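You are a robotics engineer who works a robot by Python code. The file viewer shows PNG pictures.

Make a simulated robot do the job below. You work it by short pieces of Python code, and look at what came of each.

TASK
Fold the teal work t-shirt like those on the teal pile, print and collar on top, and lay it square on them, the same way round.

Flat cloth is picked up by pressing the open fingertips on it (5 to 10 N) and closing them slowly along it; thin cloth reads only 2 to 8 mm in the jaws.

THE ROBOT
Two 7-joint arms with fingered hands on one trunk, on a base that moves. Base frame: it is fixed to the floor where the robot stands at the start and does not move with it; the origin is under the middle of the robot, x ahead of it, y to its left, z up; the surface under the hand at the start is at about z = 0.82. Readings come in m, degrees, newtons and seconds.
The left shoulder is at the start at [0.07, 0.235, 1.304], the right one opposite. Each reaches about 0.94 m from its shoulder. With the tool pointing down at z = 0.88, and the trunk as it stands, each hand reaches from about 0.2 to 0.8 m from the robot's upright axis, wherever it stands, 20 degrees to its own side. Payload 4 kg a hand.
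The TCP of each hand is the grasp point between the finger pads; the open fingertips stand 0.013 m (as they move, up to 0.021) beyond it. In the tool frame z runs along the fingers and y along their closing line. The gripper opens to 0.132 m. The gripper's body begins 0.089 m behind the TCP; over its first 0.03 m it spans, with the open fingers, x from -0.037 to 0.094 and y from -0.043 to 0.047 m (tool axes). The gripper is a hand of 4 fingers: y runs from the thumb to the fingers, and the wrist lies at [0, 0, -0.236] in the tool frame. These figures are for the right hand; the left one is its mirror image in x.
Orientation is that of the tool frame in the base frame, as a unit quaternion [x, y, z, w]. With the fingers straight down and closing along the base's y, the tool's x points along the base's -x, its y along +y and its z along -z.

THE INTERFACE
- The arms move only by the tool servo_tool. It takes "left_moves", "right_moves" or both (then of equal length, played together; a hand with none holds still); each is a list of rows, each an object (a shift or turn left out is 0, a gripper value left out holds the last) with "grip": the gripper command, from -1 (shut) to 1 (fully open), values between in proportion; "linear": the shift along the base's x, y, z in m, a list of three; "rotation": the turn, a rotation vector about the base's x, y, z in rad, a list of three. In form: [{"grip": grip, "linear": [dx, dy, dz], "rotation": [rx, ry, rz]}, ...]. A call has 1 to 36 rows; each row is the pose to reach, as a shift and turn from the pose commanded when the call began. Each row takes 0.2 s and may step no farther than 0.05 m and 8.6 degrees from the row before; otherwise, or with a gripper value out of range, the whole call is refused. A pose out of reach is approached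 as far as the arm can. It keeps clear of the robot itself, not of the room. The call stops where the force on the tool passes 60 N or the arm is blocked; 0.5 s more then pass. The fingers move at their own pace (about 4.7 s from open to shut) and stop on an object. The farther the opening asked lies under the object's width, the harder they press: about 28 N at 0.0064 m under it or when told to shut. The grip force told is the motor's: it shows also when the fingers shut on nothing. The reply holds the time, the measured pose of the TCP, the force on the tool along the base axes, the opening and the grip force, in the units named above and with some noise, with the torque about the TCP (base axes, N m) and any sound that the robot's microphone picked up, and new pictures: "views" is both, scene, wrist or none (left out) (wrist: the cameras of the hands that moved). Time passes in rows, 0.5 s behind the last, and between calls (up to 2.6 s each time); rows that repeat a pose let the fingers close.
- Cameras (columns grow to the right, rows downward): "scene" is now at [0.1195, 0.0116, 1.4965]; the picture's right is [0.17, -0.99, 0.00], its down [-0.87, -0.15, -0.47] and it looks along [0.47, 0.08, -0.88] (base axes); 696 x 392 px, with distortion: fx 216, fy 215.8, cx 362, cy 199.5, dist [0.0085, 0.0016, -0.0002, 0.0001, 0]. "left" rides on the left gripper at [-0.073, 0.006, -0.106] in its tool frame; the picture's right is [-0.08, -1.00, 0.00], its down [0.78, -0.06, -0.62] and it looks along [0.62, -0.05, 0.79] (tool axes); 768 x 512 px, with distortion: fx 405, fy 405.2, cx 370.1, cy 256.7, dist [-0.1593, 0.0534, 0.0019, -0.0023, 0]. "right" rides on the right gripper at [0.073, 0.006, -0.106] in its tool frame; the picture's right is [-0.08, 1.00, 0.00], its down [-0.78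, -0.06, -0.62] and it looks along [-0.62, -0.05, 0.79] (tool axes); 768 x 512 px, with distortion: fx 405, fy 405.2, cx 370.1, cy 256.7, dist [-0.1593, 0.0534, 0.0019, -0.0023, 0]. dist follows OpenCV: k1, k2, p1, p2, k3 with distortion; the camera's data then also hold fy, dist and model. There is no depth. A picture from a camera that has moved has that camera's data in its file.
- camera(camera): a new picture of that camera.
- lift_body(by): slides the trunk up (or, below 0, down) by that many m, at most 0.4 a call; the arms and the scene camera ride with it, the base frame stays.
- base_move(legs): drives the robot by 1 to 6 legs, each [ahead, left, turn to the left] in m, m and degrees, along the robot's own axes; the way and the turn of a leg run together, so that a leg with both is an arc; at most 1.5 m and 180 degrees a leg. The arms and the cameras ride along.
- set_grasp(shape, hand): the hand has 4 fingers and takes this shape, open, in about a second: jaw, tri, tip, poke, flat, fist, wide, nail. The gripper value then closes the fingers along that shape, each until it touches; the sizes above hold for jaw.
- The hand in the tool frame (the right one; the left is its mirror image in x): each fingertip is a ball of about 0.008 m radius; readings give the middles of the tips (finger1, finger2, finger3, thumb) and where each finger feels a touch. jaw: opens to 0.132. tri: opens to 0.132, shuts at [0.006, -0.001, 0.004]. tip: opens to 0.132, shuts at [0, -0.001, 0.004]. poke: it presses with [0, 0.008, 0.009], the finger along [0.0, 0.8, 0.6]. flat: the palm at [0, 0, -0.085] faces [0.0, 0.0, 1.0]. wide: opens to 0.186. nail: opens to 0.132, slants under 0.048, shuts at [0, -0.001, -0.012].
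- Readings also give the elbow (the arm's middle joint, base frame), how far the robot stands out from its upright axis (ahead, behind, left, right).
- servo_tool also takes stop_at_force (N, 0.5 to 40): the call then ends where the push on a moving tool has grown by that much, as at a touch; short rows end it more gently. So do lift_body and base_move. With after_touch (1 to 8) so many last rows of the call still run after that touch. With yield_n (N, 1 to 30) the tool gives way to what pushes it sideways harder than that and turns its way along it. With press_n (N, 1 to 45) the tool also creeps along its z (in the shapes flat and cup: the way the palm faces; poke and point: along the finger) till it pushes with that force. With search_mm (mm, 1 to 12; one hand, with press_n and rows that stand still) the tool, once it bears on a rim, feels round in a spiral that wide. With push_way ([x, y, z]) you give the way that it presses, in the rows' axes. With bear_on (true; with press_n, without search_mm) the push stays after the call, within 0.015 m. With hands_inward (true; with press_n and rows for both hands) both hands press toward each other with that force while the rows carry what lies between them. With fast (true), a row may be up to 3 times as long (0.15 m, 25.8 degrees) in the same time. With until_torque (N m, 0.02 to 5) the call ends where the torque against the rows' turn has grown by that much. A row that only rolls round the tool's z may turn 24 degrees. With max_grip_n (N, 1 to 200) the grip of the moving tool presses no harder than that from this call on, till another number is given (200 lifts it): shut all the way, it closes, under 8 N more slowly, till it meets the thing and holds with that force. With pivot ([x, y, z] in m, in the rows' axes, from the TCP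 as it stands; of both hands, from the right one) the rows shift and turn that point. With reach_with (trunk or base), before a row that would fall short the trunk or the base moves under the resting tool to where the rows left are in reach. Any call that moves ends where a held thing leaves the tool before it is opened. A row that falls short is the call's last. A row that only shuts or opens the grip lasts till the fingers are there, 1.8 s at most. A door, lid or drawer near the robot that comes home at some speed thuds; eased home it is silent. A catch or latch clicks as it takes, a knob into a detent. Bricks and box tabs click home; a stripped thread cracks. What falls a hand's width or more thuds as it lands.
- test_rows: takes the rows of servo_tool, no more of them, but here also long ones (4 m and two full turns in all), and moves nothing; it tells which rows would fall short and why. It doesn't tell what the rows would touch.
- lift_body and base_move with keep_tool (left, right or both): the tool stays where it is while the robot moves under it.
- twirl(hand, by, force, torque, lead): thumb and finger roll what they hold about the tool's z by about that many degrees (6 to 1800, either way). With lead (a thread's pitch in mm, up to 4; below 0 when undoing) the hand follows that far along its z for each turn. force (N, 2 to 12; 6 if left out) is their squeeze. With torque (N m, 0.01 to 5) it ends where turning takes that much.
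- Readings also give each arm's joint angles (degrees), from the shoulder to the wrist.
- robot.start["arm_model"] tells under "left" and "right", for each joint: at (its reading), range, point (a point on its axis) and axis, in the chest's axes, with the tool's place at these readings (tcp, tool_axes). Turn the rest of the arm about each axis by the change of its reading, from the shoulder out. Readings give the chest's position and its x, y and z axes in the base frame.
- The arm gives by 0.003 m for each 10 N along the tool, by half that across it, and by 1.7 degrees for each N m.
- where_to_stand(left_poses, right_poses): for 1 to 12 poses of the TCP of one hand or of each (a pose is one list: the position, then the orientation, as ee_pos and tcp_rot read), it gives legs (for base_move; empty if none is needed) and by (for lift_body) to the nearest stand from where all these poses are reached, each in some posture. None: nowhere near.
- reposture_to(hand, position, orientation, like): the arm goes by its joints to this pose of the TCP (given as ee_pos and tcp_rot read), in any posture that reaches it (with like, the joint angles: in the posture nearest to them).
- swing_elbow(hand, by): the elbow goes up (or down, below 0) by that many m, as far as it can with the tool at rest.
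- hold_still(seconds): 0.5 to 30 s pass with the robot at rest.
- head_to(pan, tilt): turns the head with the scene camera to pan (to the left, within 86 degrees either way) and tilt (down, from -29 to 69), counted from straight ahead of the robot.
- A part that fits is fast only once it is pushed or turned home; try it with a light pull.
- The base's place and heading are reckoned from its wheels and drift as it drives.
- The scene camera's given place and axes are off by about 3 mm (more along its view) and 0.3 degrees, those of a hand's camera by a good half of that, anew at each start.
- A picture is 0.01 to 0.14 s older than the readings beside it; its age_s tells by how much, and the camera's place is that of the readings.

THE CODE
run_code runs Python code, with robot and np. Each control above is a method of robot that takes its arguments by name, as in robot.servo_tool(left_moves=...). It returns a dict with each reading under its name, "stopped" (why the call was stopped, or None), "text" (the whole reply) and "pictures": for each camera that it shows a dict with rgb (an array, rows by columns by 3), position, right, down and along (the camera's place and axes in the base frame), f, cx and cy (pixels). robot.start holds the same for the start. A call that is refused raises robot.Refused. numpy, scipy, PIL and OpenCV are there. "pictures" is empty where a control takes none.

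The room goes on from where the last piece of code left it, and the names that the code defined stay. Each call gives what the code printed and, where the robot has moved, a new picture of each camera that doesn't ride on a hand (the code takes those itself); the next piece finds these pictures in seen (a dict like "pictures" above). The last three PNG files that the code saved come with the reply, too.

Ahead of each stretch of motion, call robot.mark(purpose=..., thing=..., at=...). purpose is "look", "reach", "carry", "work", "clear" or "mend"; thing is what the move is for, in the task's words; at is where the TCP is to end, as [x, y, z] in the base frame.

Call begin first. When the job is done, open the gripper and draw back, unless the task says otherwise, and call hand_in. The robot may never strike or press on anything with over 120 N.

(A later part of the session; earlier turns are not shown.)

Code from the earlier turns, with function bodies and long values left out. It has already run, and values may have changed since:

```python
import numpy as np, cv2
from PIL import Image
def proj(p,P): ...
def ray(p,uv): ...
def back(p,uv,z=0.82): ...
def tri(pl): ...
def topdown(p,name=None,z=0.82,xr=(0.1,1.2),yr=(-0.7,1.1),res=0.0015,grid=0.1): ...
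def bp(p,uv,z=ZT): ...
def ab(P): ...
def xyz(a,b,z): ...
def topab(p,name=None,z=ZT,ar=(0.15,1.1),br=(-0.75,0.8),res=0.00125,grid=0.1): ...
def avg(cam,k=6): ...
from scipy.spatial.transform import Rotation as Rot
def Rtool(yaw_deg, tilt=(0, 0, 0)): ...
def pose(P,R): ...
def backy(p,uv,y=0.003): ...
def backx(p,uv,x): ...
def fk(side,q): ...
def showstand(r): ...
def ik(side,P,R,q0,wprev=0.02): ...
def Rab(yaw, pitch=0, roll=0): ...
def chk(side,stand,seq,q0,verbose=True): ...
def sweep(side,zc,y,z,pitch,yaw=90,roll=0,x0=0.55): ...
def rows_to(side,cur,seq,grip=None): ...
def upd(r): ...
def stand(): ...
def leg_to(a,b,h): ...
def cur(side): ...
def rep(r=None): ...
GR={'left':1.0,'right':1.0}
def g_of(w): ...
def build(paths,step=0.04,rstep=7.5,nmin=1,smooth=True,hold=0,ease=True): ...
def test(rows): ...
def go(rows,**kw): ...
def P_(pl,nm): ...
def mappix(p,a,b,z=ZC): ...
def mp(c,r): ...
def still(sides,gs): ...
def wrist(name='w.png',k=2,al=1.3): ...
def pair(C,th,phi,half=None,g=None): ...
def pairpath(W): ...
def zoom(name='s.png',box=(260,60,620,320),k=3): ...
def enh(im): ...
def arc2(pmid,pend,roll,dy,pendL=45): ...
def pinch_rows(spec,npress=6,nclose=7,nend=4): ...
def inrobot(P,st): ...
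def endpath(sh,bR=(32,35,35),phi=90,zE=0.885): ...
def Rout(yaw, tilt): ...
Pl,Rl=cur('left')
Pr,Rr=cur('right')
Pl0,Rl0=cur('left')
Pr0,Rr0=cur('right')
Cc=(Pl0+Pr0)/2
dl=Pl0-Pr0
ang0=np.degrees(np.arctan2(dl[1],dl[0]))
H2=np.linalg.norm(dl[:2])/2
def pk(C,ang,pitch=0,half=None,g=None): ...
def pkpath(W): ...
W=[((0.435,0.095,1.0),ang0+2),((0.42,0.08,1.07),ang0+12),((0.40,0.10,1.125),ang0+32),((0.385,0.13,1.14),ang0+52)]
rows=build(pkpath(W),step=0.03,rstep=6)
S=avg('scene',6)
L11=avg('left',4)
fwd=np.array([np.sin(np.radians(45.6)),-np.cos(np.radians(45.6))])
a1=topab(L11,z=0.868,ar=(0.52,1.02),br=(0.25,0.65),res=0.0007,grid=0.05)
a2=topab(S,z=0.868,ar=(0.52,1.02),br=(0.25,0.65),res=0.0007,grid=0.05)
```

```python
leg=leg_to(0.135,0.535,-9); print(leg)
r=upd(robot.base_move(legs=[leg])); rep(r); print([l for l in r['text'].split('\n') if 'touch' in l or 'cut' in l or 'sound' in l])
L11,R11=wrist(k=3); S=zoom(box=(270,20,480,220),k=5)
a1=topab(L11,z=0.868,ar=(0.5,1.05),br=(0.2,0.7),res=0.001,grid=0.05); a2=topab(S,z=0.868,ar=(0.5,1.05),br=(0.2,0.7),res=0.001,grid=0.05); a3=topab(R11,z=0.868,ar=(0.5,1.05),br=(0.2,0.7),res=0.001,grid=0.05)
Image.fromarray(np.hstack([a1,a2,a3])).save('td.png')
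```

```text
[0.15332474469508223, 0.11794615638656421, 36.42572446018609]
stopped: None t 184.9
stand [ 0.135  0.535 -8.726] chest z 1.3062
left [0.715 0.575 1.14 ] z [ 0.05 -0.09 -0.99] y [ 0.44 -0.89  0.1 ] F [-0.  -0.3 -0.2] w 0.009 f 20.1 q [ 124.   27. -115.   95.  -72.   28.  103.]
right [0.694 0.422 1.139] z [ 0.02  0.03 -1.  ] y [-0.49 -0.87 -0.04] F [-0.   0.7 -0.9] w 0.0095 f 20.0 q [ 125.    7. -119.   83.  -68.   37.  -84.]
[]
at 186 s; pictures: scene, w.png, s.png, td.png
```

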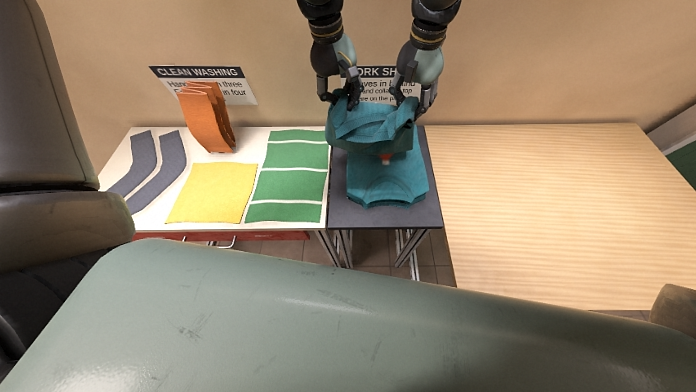

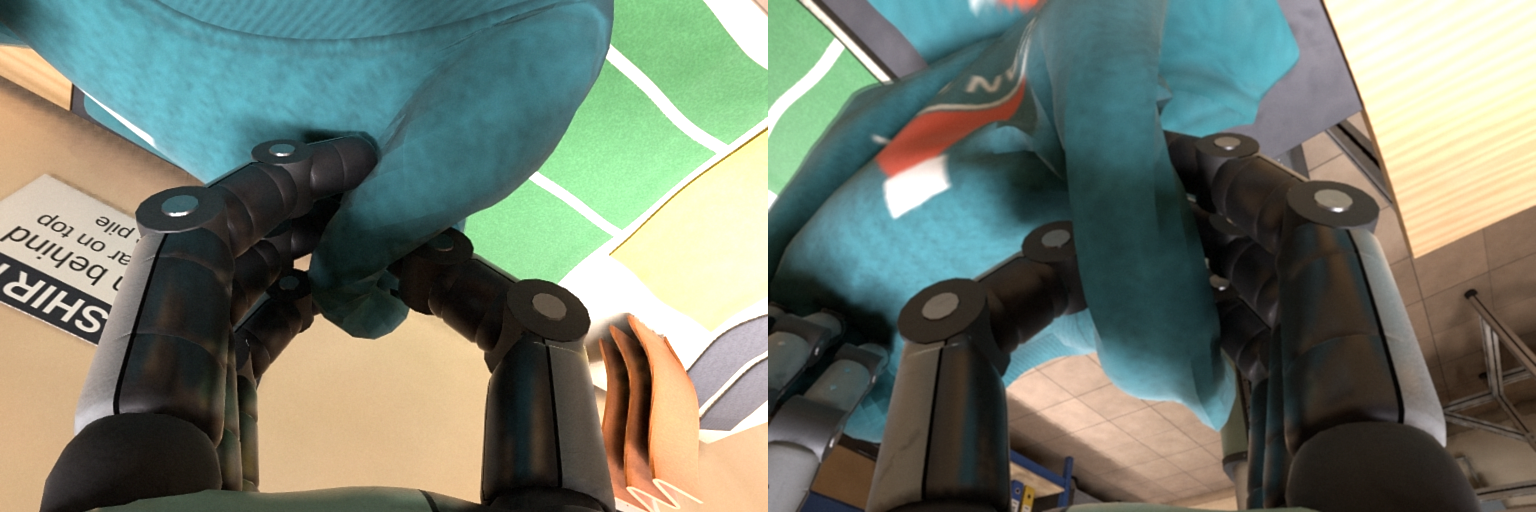

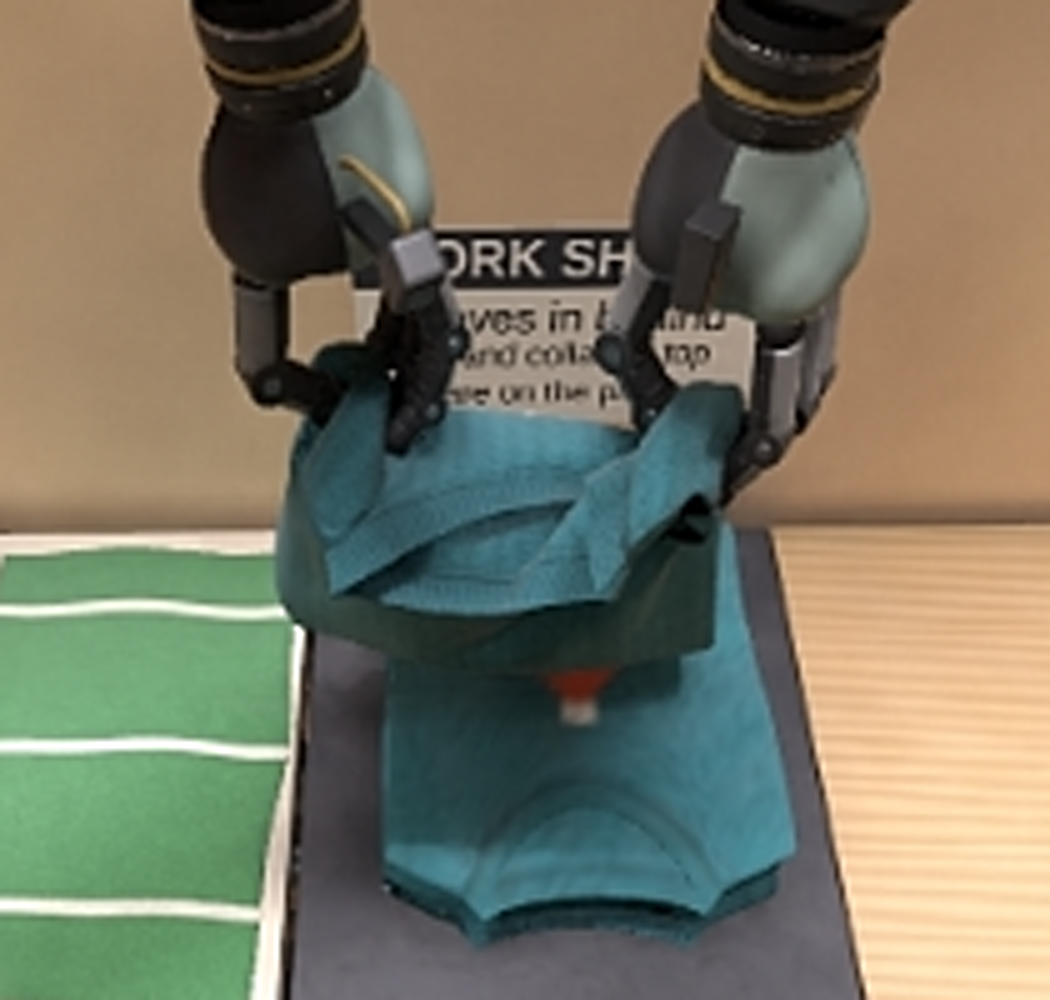

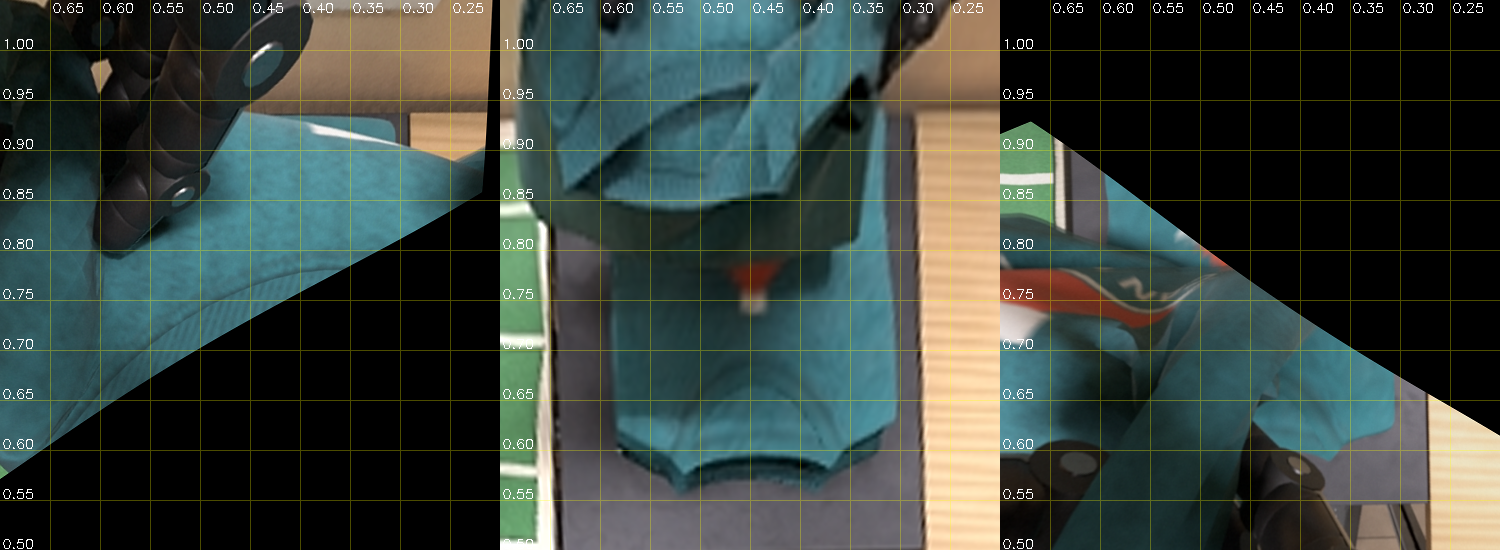

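```python
BP=0.444
Wa=[((0.80,0.462,1.14),87,12),((0.868,BP,1.125),89,20)]
Wb=[((0.862,BP,1.095),89,19),((0.825,BP,1.065),89,14),((0.775,BP,1.005),89,7)]
Wc=[((0.73,BP,0.94),89,0),((0.703,BP,0.895),89,-3)]
test(build(pkpath(Wa+Wb+Wc),step=0.03,rstep=6))
rows=build(pkpath(Wa),step=0.03,rstep=6)
if test(rows):
    r=go(rows); L11,R11=wrist(k=2); S=zoom(box=(300,40,480,220),k=5)
    a1=topab(L11,z=0.868,ar=(0.5,1.05),br=(0.2,0.7),res=0.001,grid=0.05); a2=topab(S,z=0.868,ar=(0.5,1.05),br=(0.2,0.7),res=0.001,grid=0.05); a3=topab(R11,z=0.868,ar=(0.5,1.05),br=(0.2,0.7),res=0.001,grid=0.05)
    Image.fromarray(np.hstack([a1,a2,a3])).save('td.png')
```

```text
17 rows: every row is in reach
8 rows: every row is in reach
stopped: None t 188.6
stand [ 0.135  0.535 -8.726] chest z 1.3061
left [0.869 0.52  1.126] z [ 0.39 -0.1  -0.91] y [ 0.48 -0.83  0.29] F [ 0.2 -1.  -0.7] w 0.0081 f 19.2 q [ 117.   15. -119.   74.  -61.   11.  103.]
right [0.866 0.366 1.126] z [ 0.36  0.03 -0.93] y [-0.34 -0.93 -0.16] F [-0.2  0.6 -0.5] w 0.009 f 20.1 q [ 117.    4. -127.   61.  -55.   25. -103.]
["left joints allow a turn about the tool's z of: [290.0, -80.0]", "right joints allow a turn about the tool's z of: [300.0, -80.0]"]
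at 190 s; pictures: scene, w.png, s.png, td.png
```

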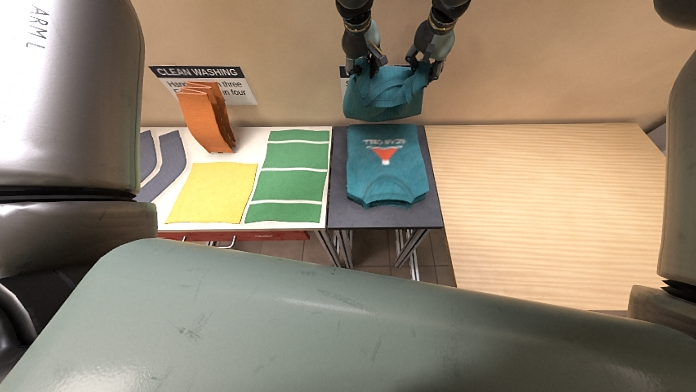

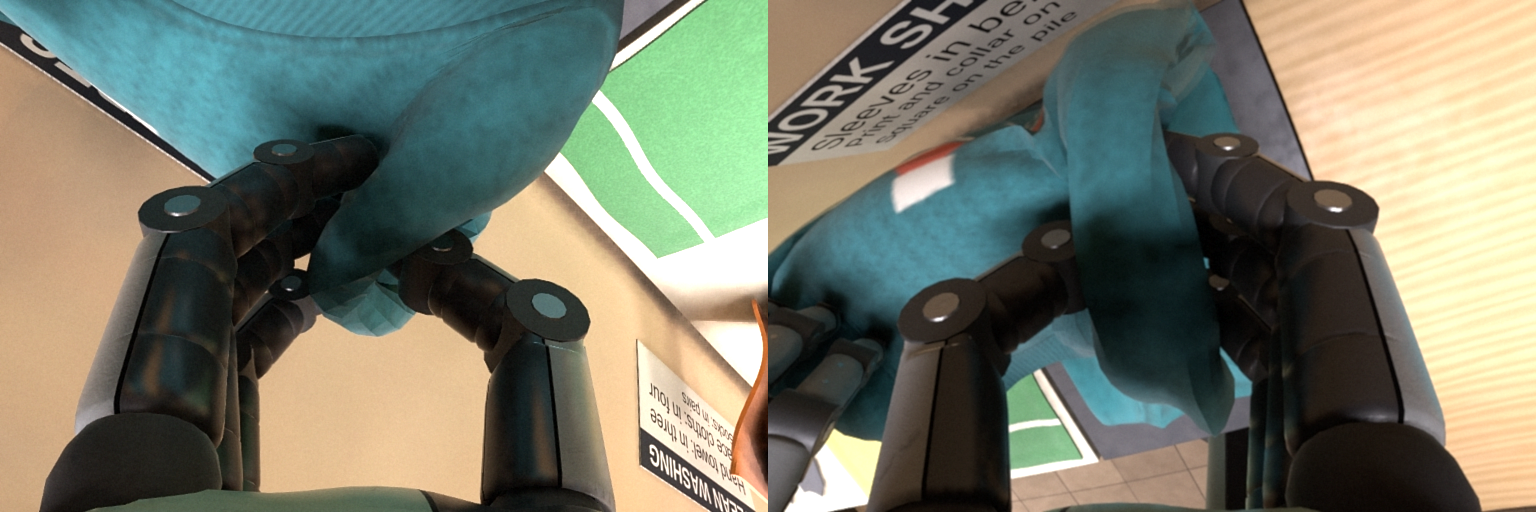

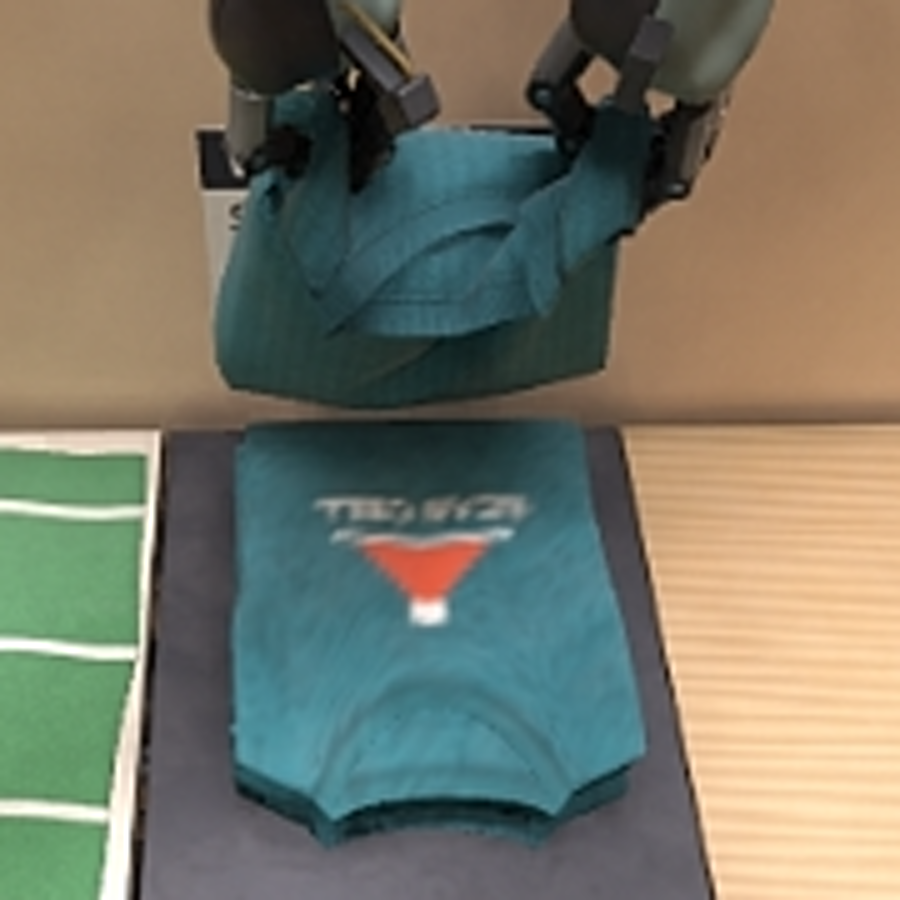

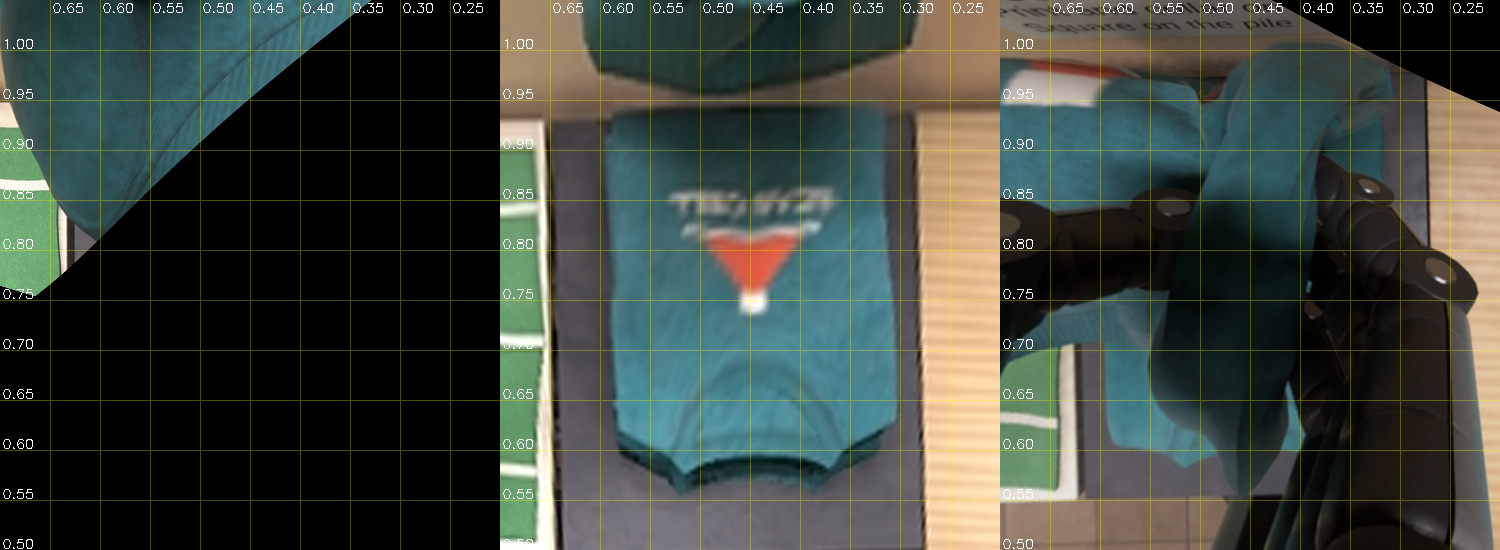

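```python
Wb=[((0.865,BP,1.09),89,20),((0.828,BP,1.06),89,15),((0.778,BP,1.0),89,7),((0.735,BP,0.945),89,0)]
rows=build(pkpath(Wb),step=0.022,rstep=5)
if test(rows):
    r=go(rows); L11,R11=wrist(k=2); S=zoom(box=(300,60,480,240),k=5)
    a1=topab(L11,z=0.88,ar=(0.5,1.05),br=(0.2,0.7),res=0.001,grid=0.05); a2=topab(S,z=0.88,ar=(0.5,1.05),br=(0.2,0.7),res=0.001,grid=0.05); a3=topab(R11,z=0.88,ar=(0.5,1.05),br=(0.2,0.7),res=0.001,grid=0.05)
    Image.fromarray(np.hstack([a1,a2,a3])).save('td.png')
```

```text
12 rows: every row is in reach
stopped: None t 192.8
stand [ 0.135  0.535 -8.726] chest z 1.3065
left [0.736 0.521 0.944] z [ 0.05 -0.09 -0.99] y [ 0.54 -0.83  0.11] F [ 0.1 -0.4 -0.1] w 0.0078 f 19.7 q [ 102.   17. -119.   85.  -60.   12.  111.]
right [0.734 0.367 0.945] z [ 0.01  0.04 -1.  ] y [-0.38 -0.93 -0.04] F [0.1 0.2 0.4] w 0.009 f 19.6 q [ 104.    8. -127.   74.  -57.   23.  -98.]
["left joints allow a turn about the tool's z of: [300.0, -70.0]", "right joints allow a turn about the tool's z of: [280.0, -80.0]"]
at 193 s; pictures: scene, w.png, s.png, td.png
```

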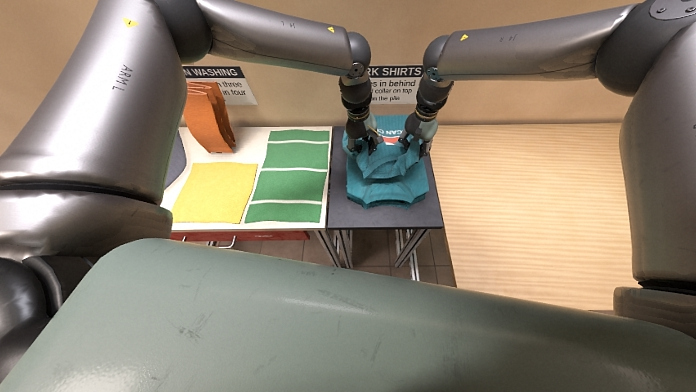

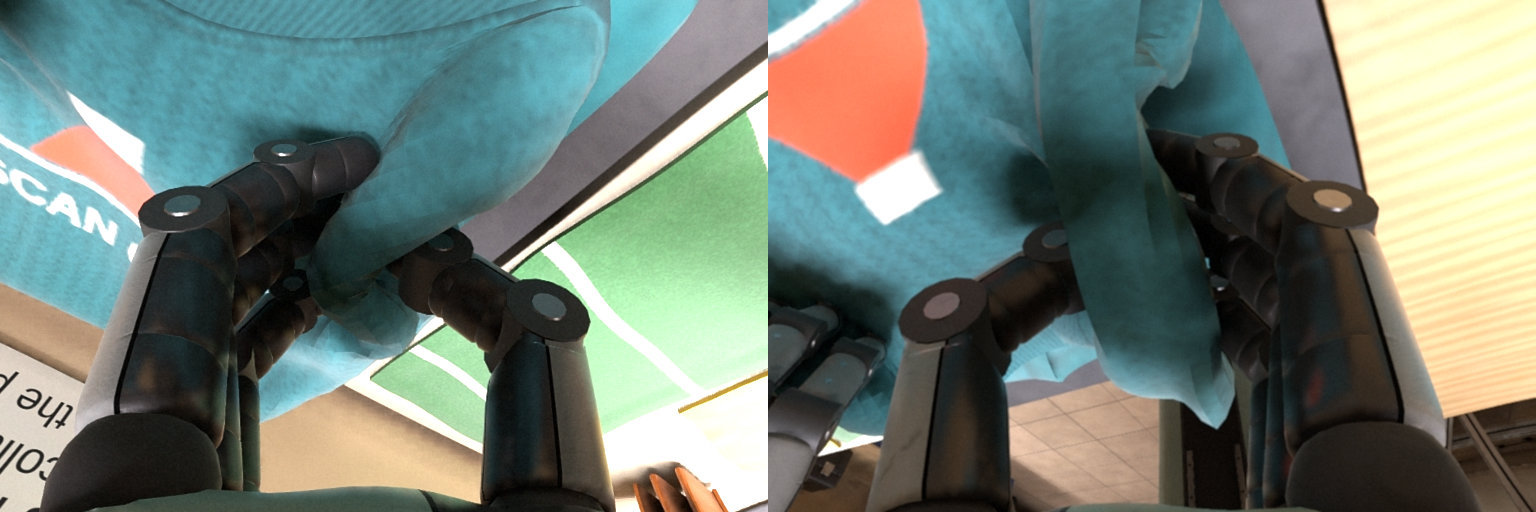

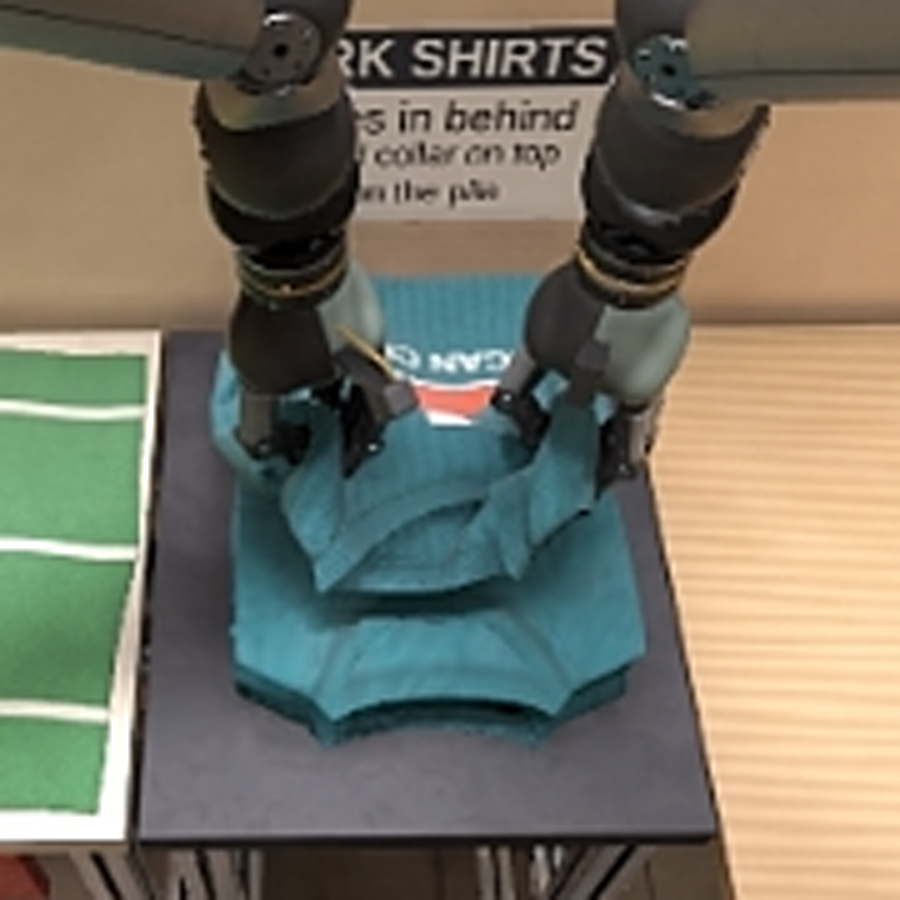

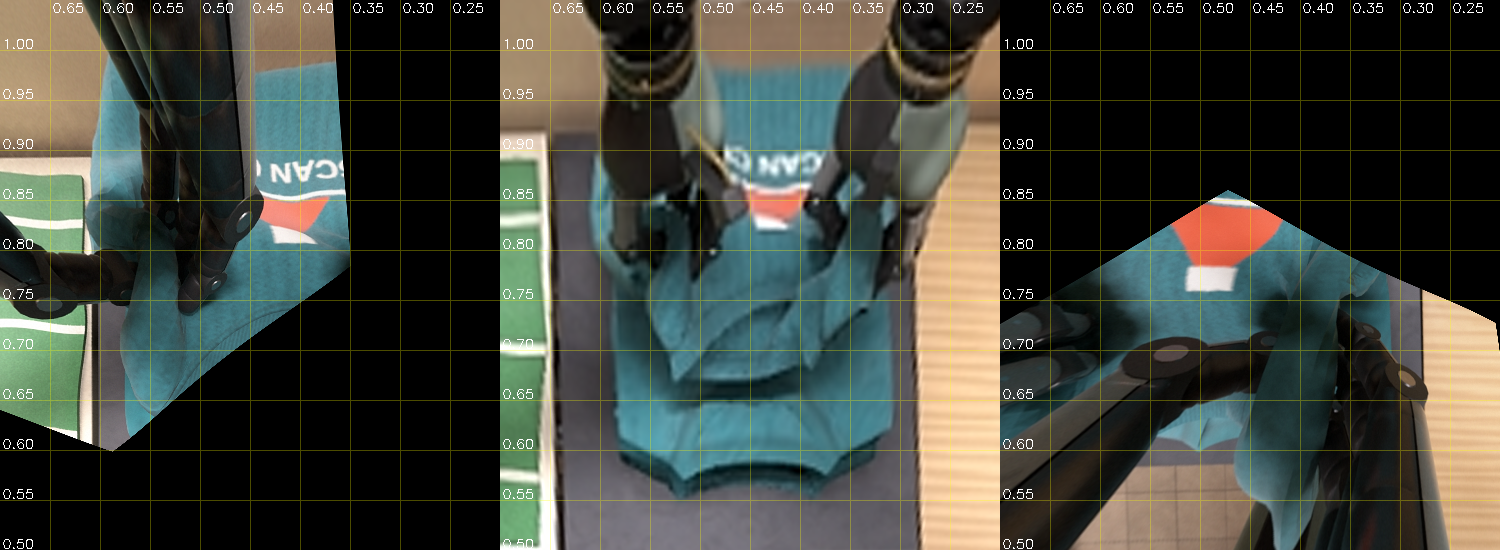

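```python
print(cur('left')[0],cur('right')[0],GR)
sc=zoom(box=(300,60,480,240),k=5)
L,R=wrist('w.png',2)
```

```text
[0.73583644 0.52065111 0.9442    ] [0.73352452 0.36692455 0.945     ] {'left': -1.0, 'right': -1.0}
at 193 s; pictures: s.png, w.png
```

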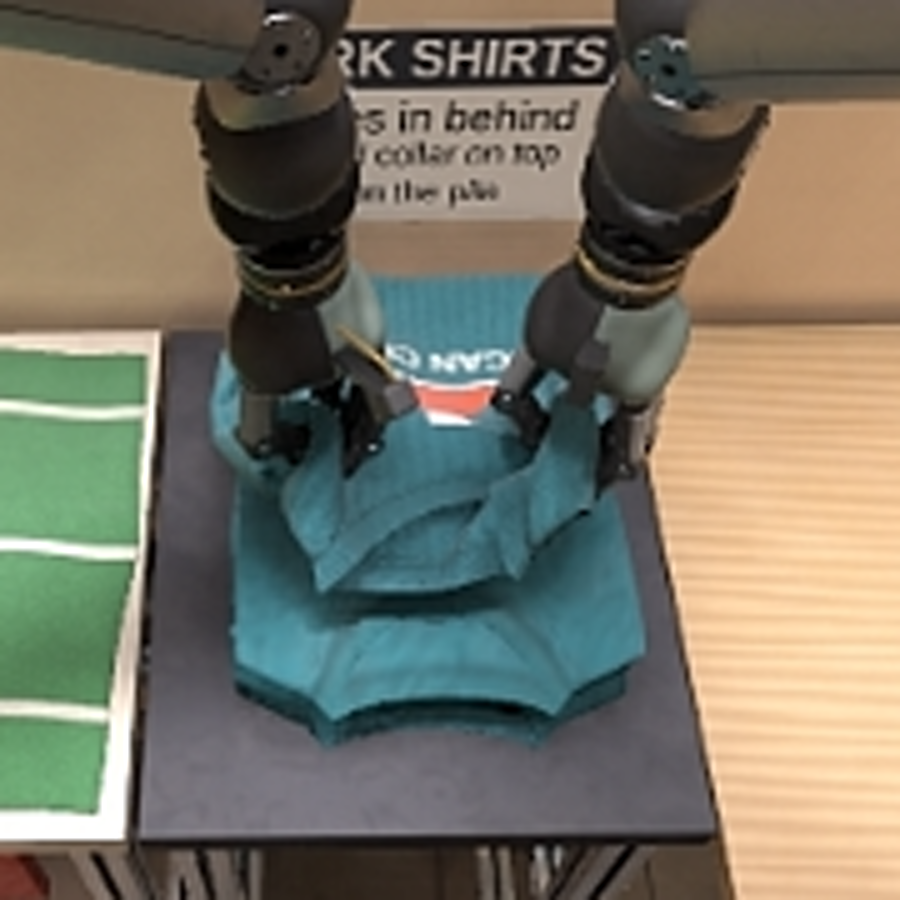

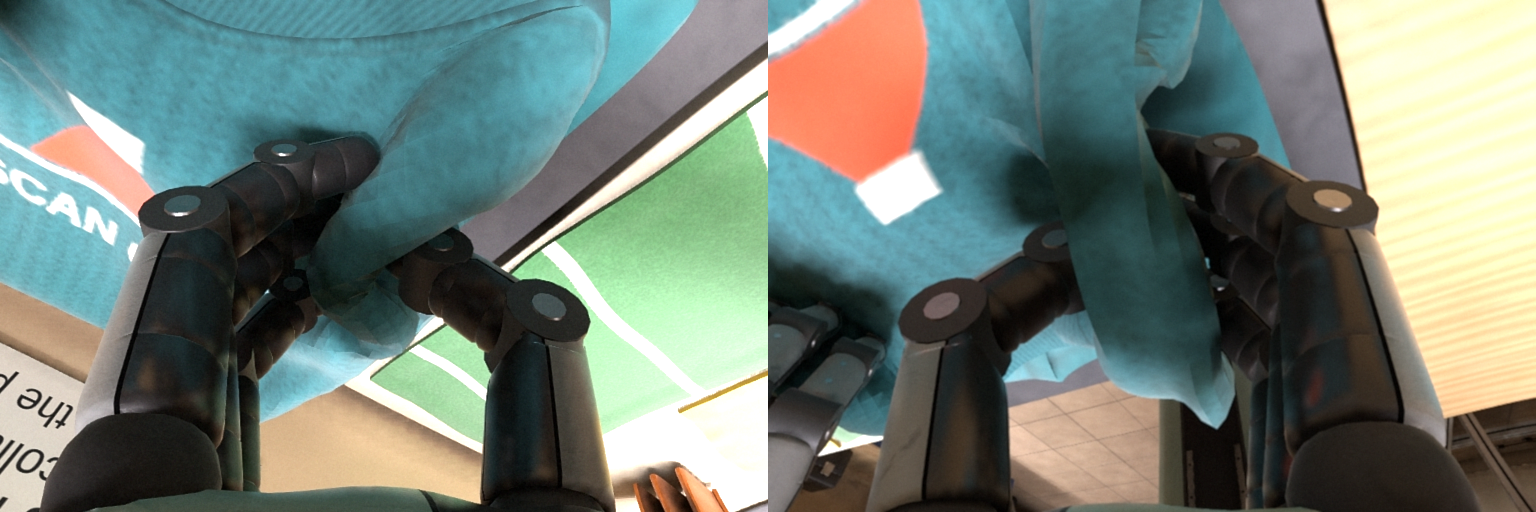

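```python
robot.mark(purpose='carry',thing='teal work t-shirt',at=[float(v) for v in xyz(0.698,0.521,0.897)])
rows=build(pkpath([((0.706,0.444,0.922),89,-2),((0.698,0.444,0.897),89,-3)]),step=0.016)
print(len(rows['left_moves']))
r=go(rows)
sc=zoom(box=(300,60,480,240),k=5)
L,R=wrist('w.png',2)
im=topab(sc,'t.png',z=0.885,ar=(0.48,1.05),br=(0.2,0.7),res=0.0006,grid=0.05)
```

```text
6
stopped: None t 194.7
stand [ 0.135  0.535 -8.726] chest z 1.3066
left [0.7   0.521 0.901] z [ 0.01 -0.09 -1.  ] y [ 0.55 -0.83  0.08] F [ 1.6 -0.1  8.2] w 0.0078 f 20.2 q [  98.   17. -121.   88.  -57.   10.  114.]
right [0.697 0.367 0.9  ] z [-0.03  0.04 -1.  ] y [-0.38 -0.92 -0.02] F [ 0.4 -0.3  7.1] w 0.009 f 20.1 q [  99.   11. -125.   77.  -58.   18.  -98.]
["left joints allow a turn about the tool's z of: [300.0, -70.0]", "right joints allow a turn about the tool's z of: [280.0, -80.0]"]
at 196 s; pictures: scene, s.png, w.png, t.png
```

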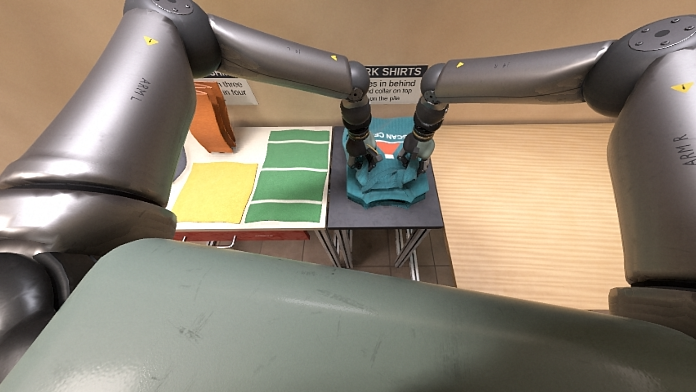

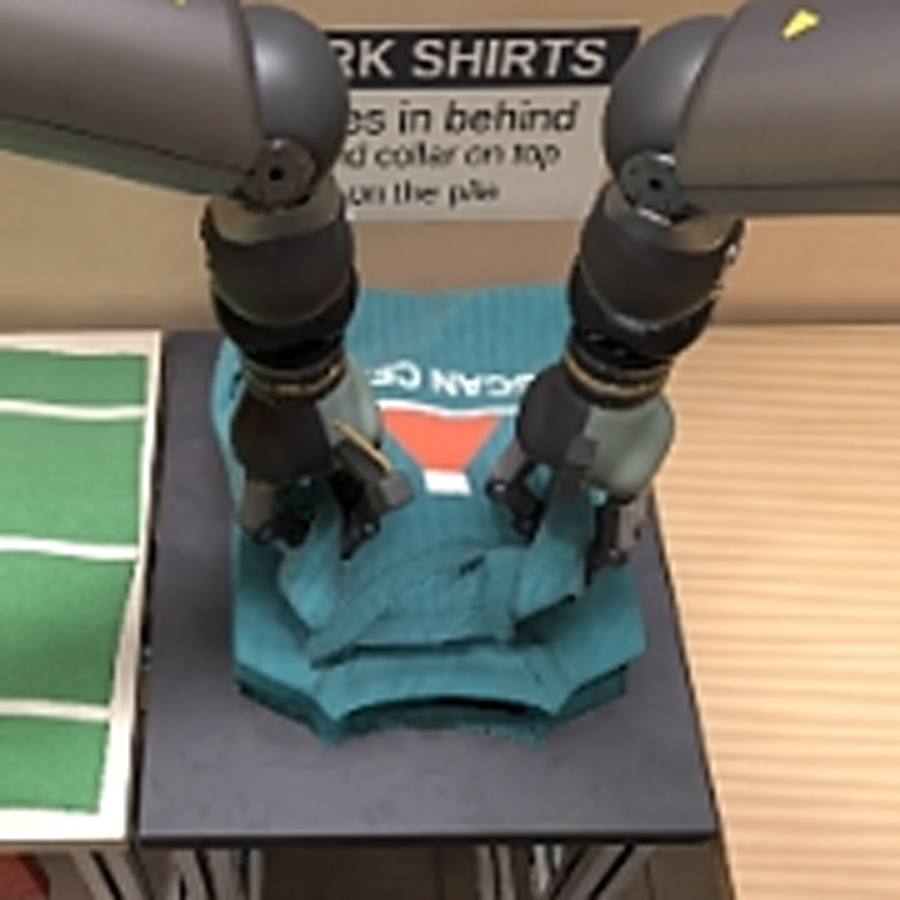

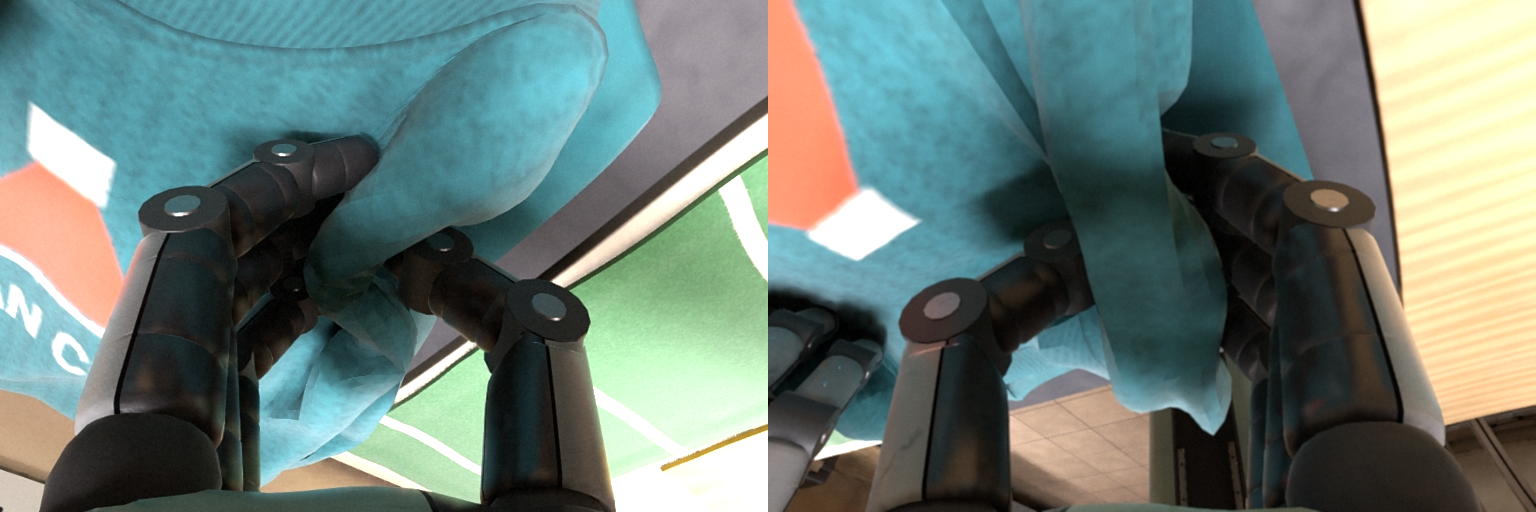

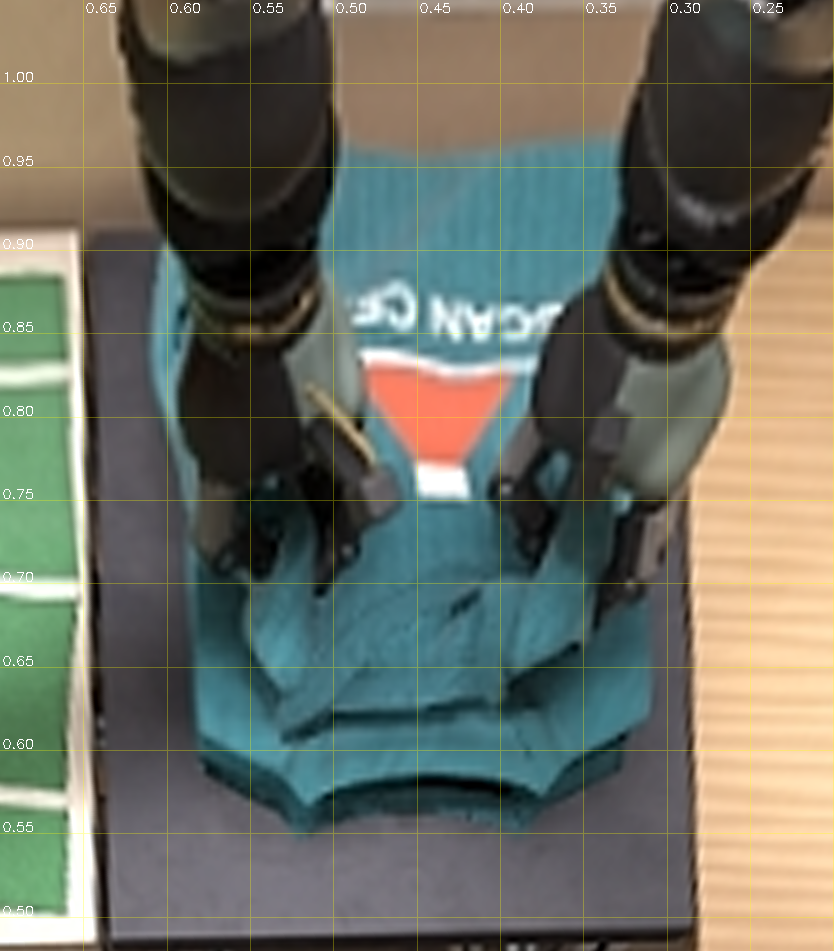

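```python
def spread_rows(spec,n=11,nend=1):
    out={}
    for s,(w0,w1,sh) in spec.items():
        rows=[]
        for i in range(1,n+1):
            f=i/n
            rows.append({'grip':g_of(w0+(w1-w0)*f),'linear':[float(v) for v in xyz(sh[0]*f,sh[1]*f,0)],'rotation':[0,0,0]})
        out[s+'_moves']=rows+[rows[-1]]*nend
    return out
robot.mark(purpose='clear',thing='teal work t-shirt',at=[float(v) for v in xyz(0.687,0.543,0.90)])
rows=spread_rows({'left':(0.008,0.058,(-0.013,0.022)),'right':(0.008,0.058,(-0.010,-0.023))},n=10,nend=1)
r=go(rows,press_n=3)
sc=zoom(box=(300,60,480,240),k=5)
L,R=wrist('w.png',2)
im=topab(sc,'t.png',z=0.89,ar=(0.48,1.05),br=(0.2,0.7),res=0.0006,grid=0.05)
```

```text
stopped: None t 198.3
stand [ 0.135  0.535 -8.726] chest z 1.3063
left [0.686 0.544 0.899] z [ 0.   -0.09 -1.  ] y [ 0.55 -0.83  0.08] F [-1.4  1.2  4.9] w 0.0613 f 0.1 q [  99.   21. -121.   93.  -57.    7.  114.]
right [0.686 0.343 0.899] z [-0.03  0.04 -1.  ] y [-0.38 -0.92 -0.03] F [-1.3 -3.   7.2] w 0.0633 f 0.0 q [ 100.   15. -126.   81.  -57.   17.  -99.]
["left joints allow a turn about the tool's z of: [300.0, -70.0]", "right joints allow a turn about the tool's z of: [280.0, -80.0]"]
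at 198 s; pictures: scene, s.png, w.png, t.png
```

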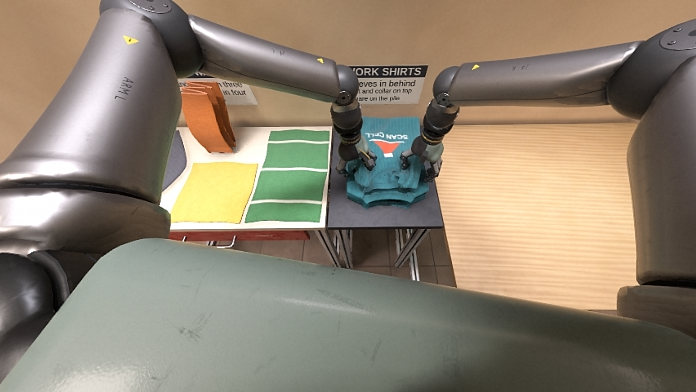

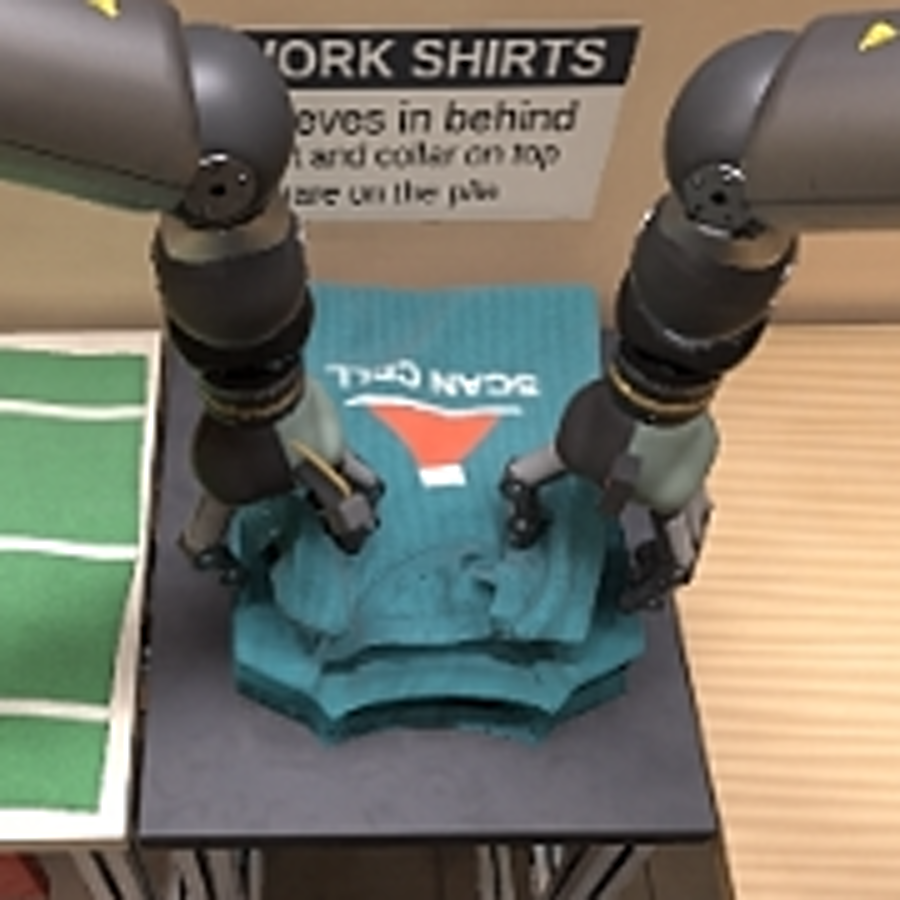

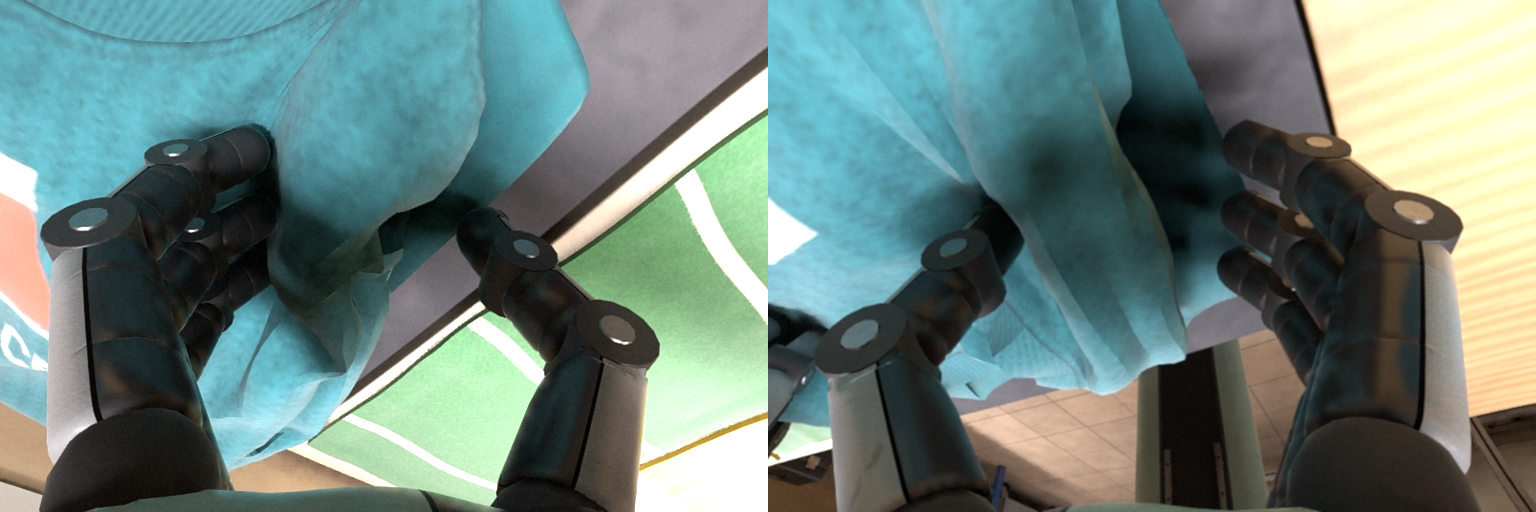

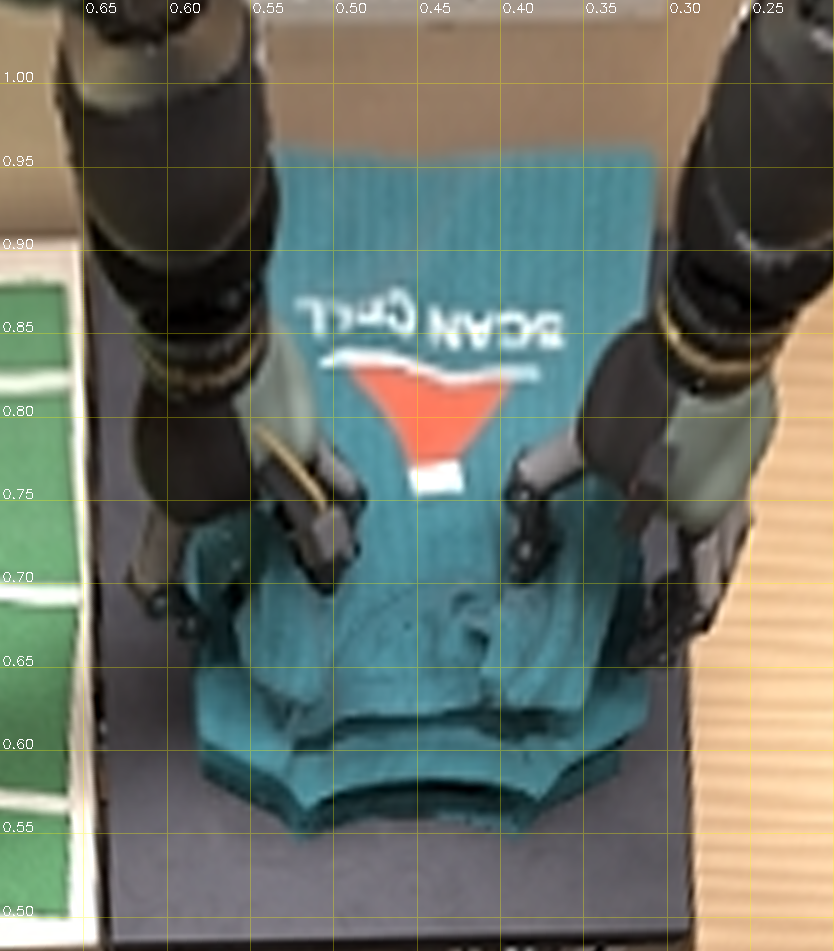

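```python
PL,RL=cur('left'); PR,RR=cur('right')
robot.mark(purpose='clear',thing='teal work t-shirt',at=[float(v) for v in xyz(0.686,0.60,0.985)])
rows=build({'left':[(PL+[0,0.008,0.03],RL,None),(PL+[0,0.055,0.085],RL,None)],'right':[(PR+[0,-0.008,0.03],RR,None),(PR+[0,-0.055,0.085],RR,None)]},step=0.025)
print(test(rows))
r=go(rows)
sc=zoom(box=(300,60,480,240),k=5)
L,R=wrist('w.png',2)
im=topab(sc,'t.png',z=0.89,ar=(0.48,1.05),br=(0.2,0.7),res=0.0006,grid=0.05)
```

```text
6 rows: every row is in reach
True
stopped: None t 200.0
stand [ 0.135  0.535 -8.726] chest z 1.3068
left [0.686 0.598 0.983] z [ 0.   -0.09 -1.  ] y [ 0.55 -0.83  0.07] F [-0.1 -0.2  0.1] w 0.058 f 0.1 q [ 109.   31. -119.  102.  -63.   12.  112.]
right [0.687 0.288 0.982] z [-0.04  0.04 -1.  ] y [-0.38 -0.93 -0.02] F [0.1 0.3 0.2] w 0.0571 f 0.0 q [ 110.   22. -125.   86.  -63.   22. -104.]
["left joints allow a turn about the tool's z of: [290.0, -60.0]", "right joints allow a turn about the tool's z of: [280.0, -80.0]"]
at 200 s; pictures: scene, s.png, w.png, t.png
```

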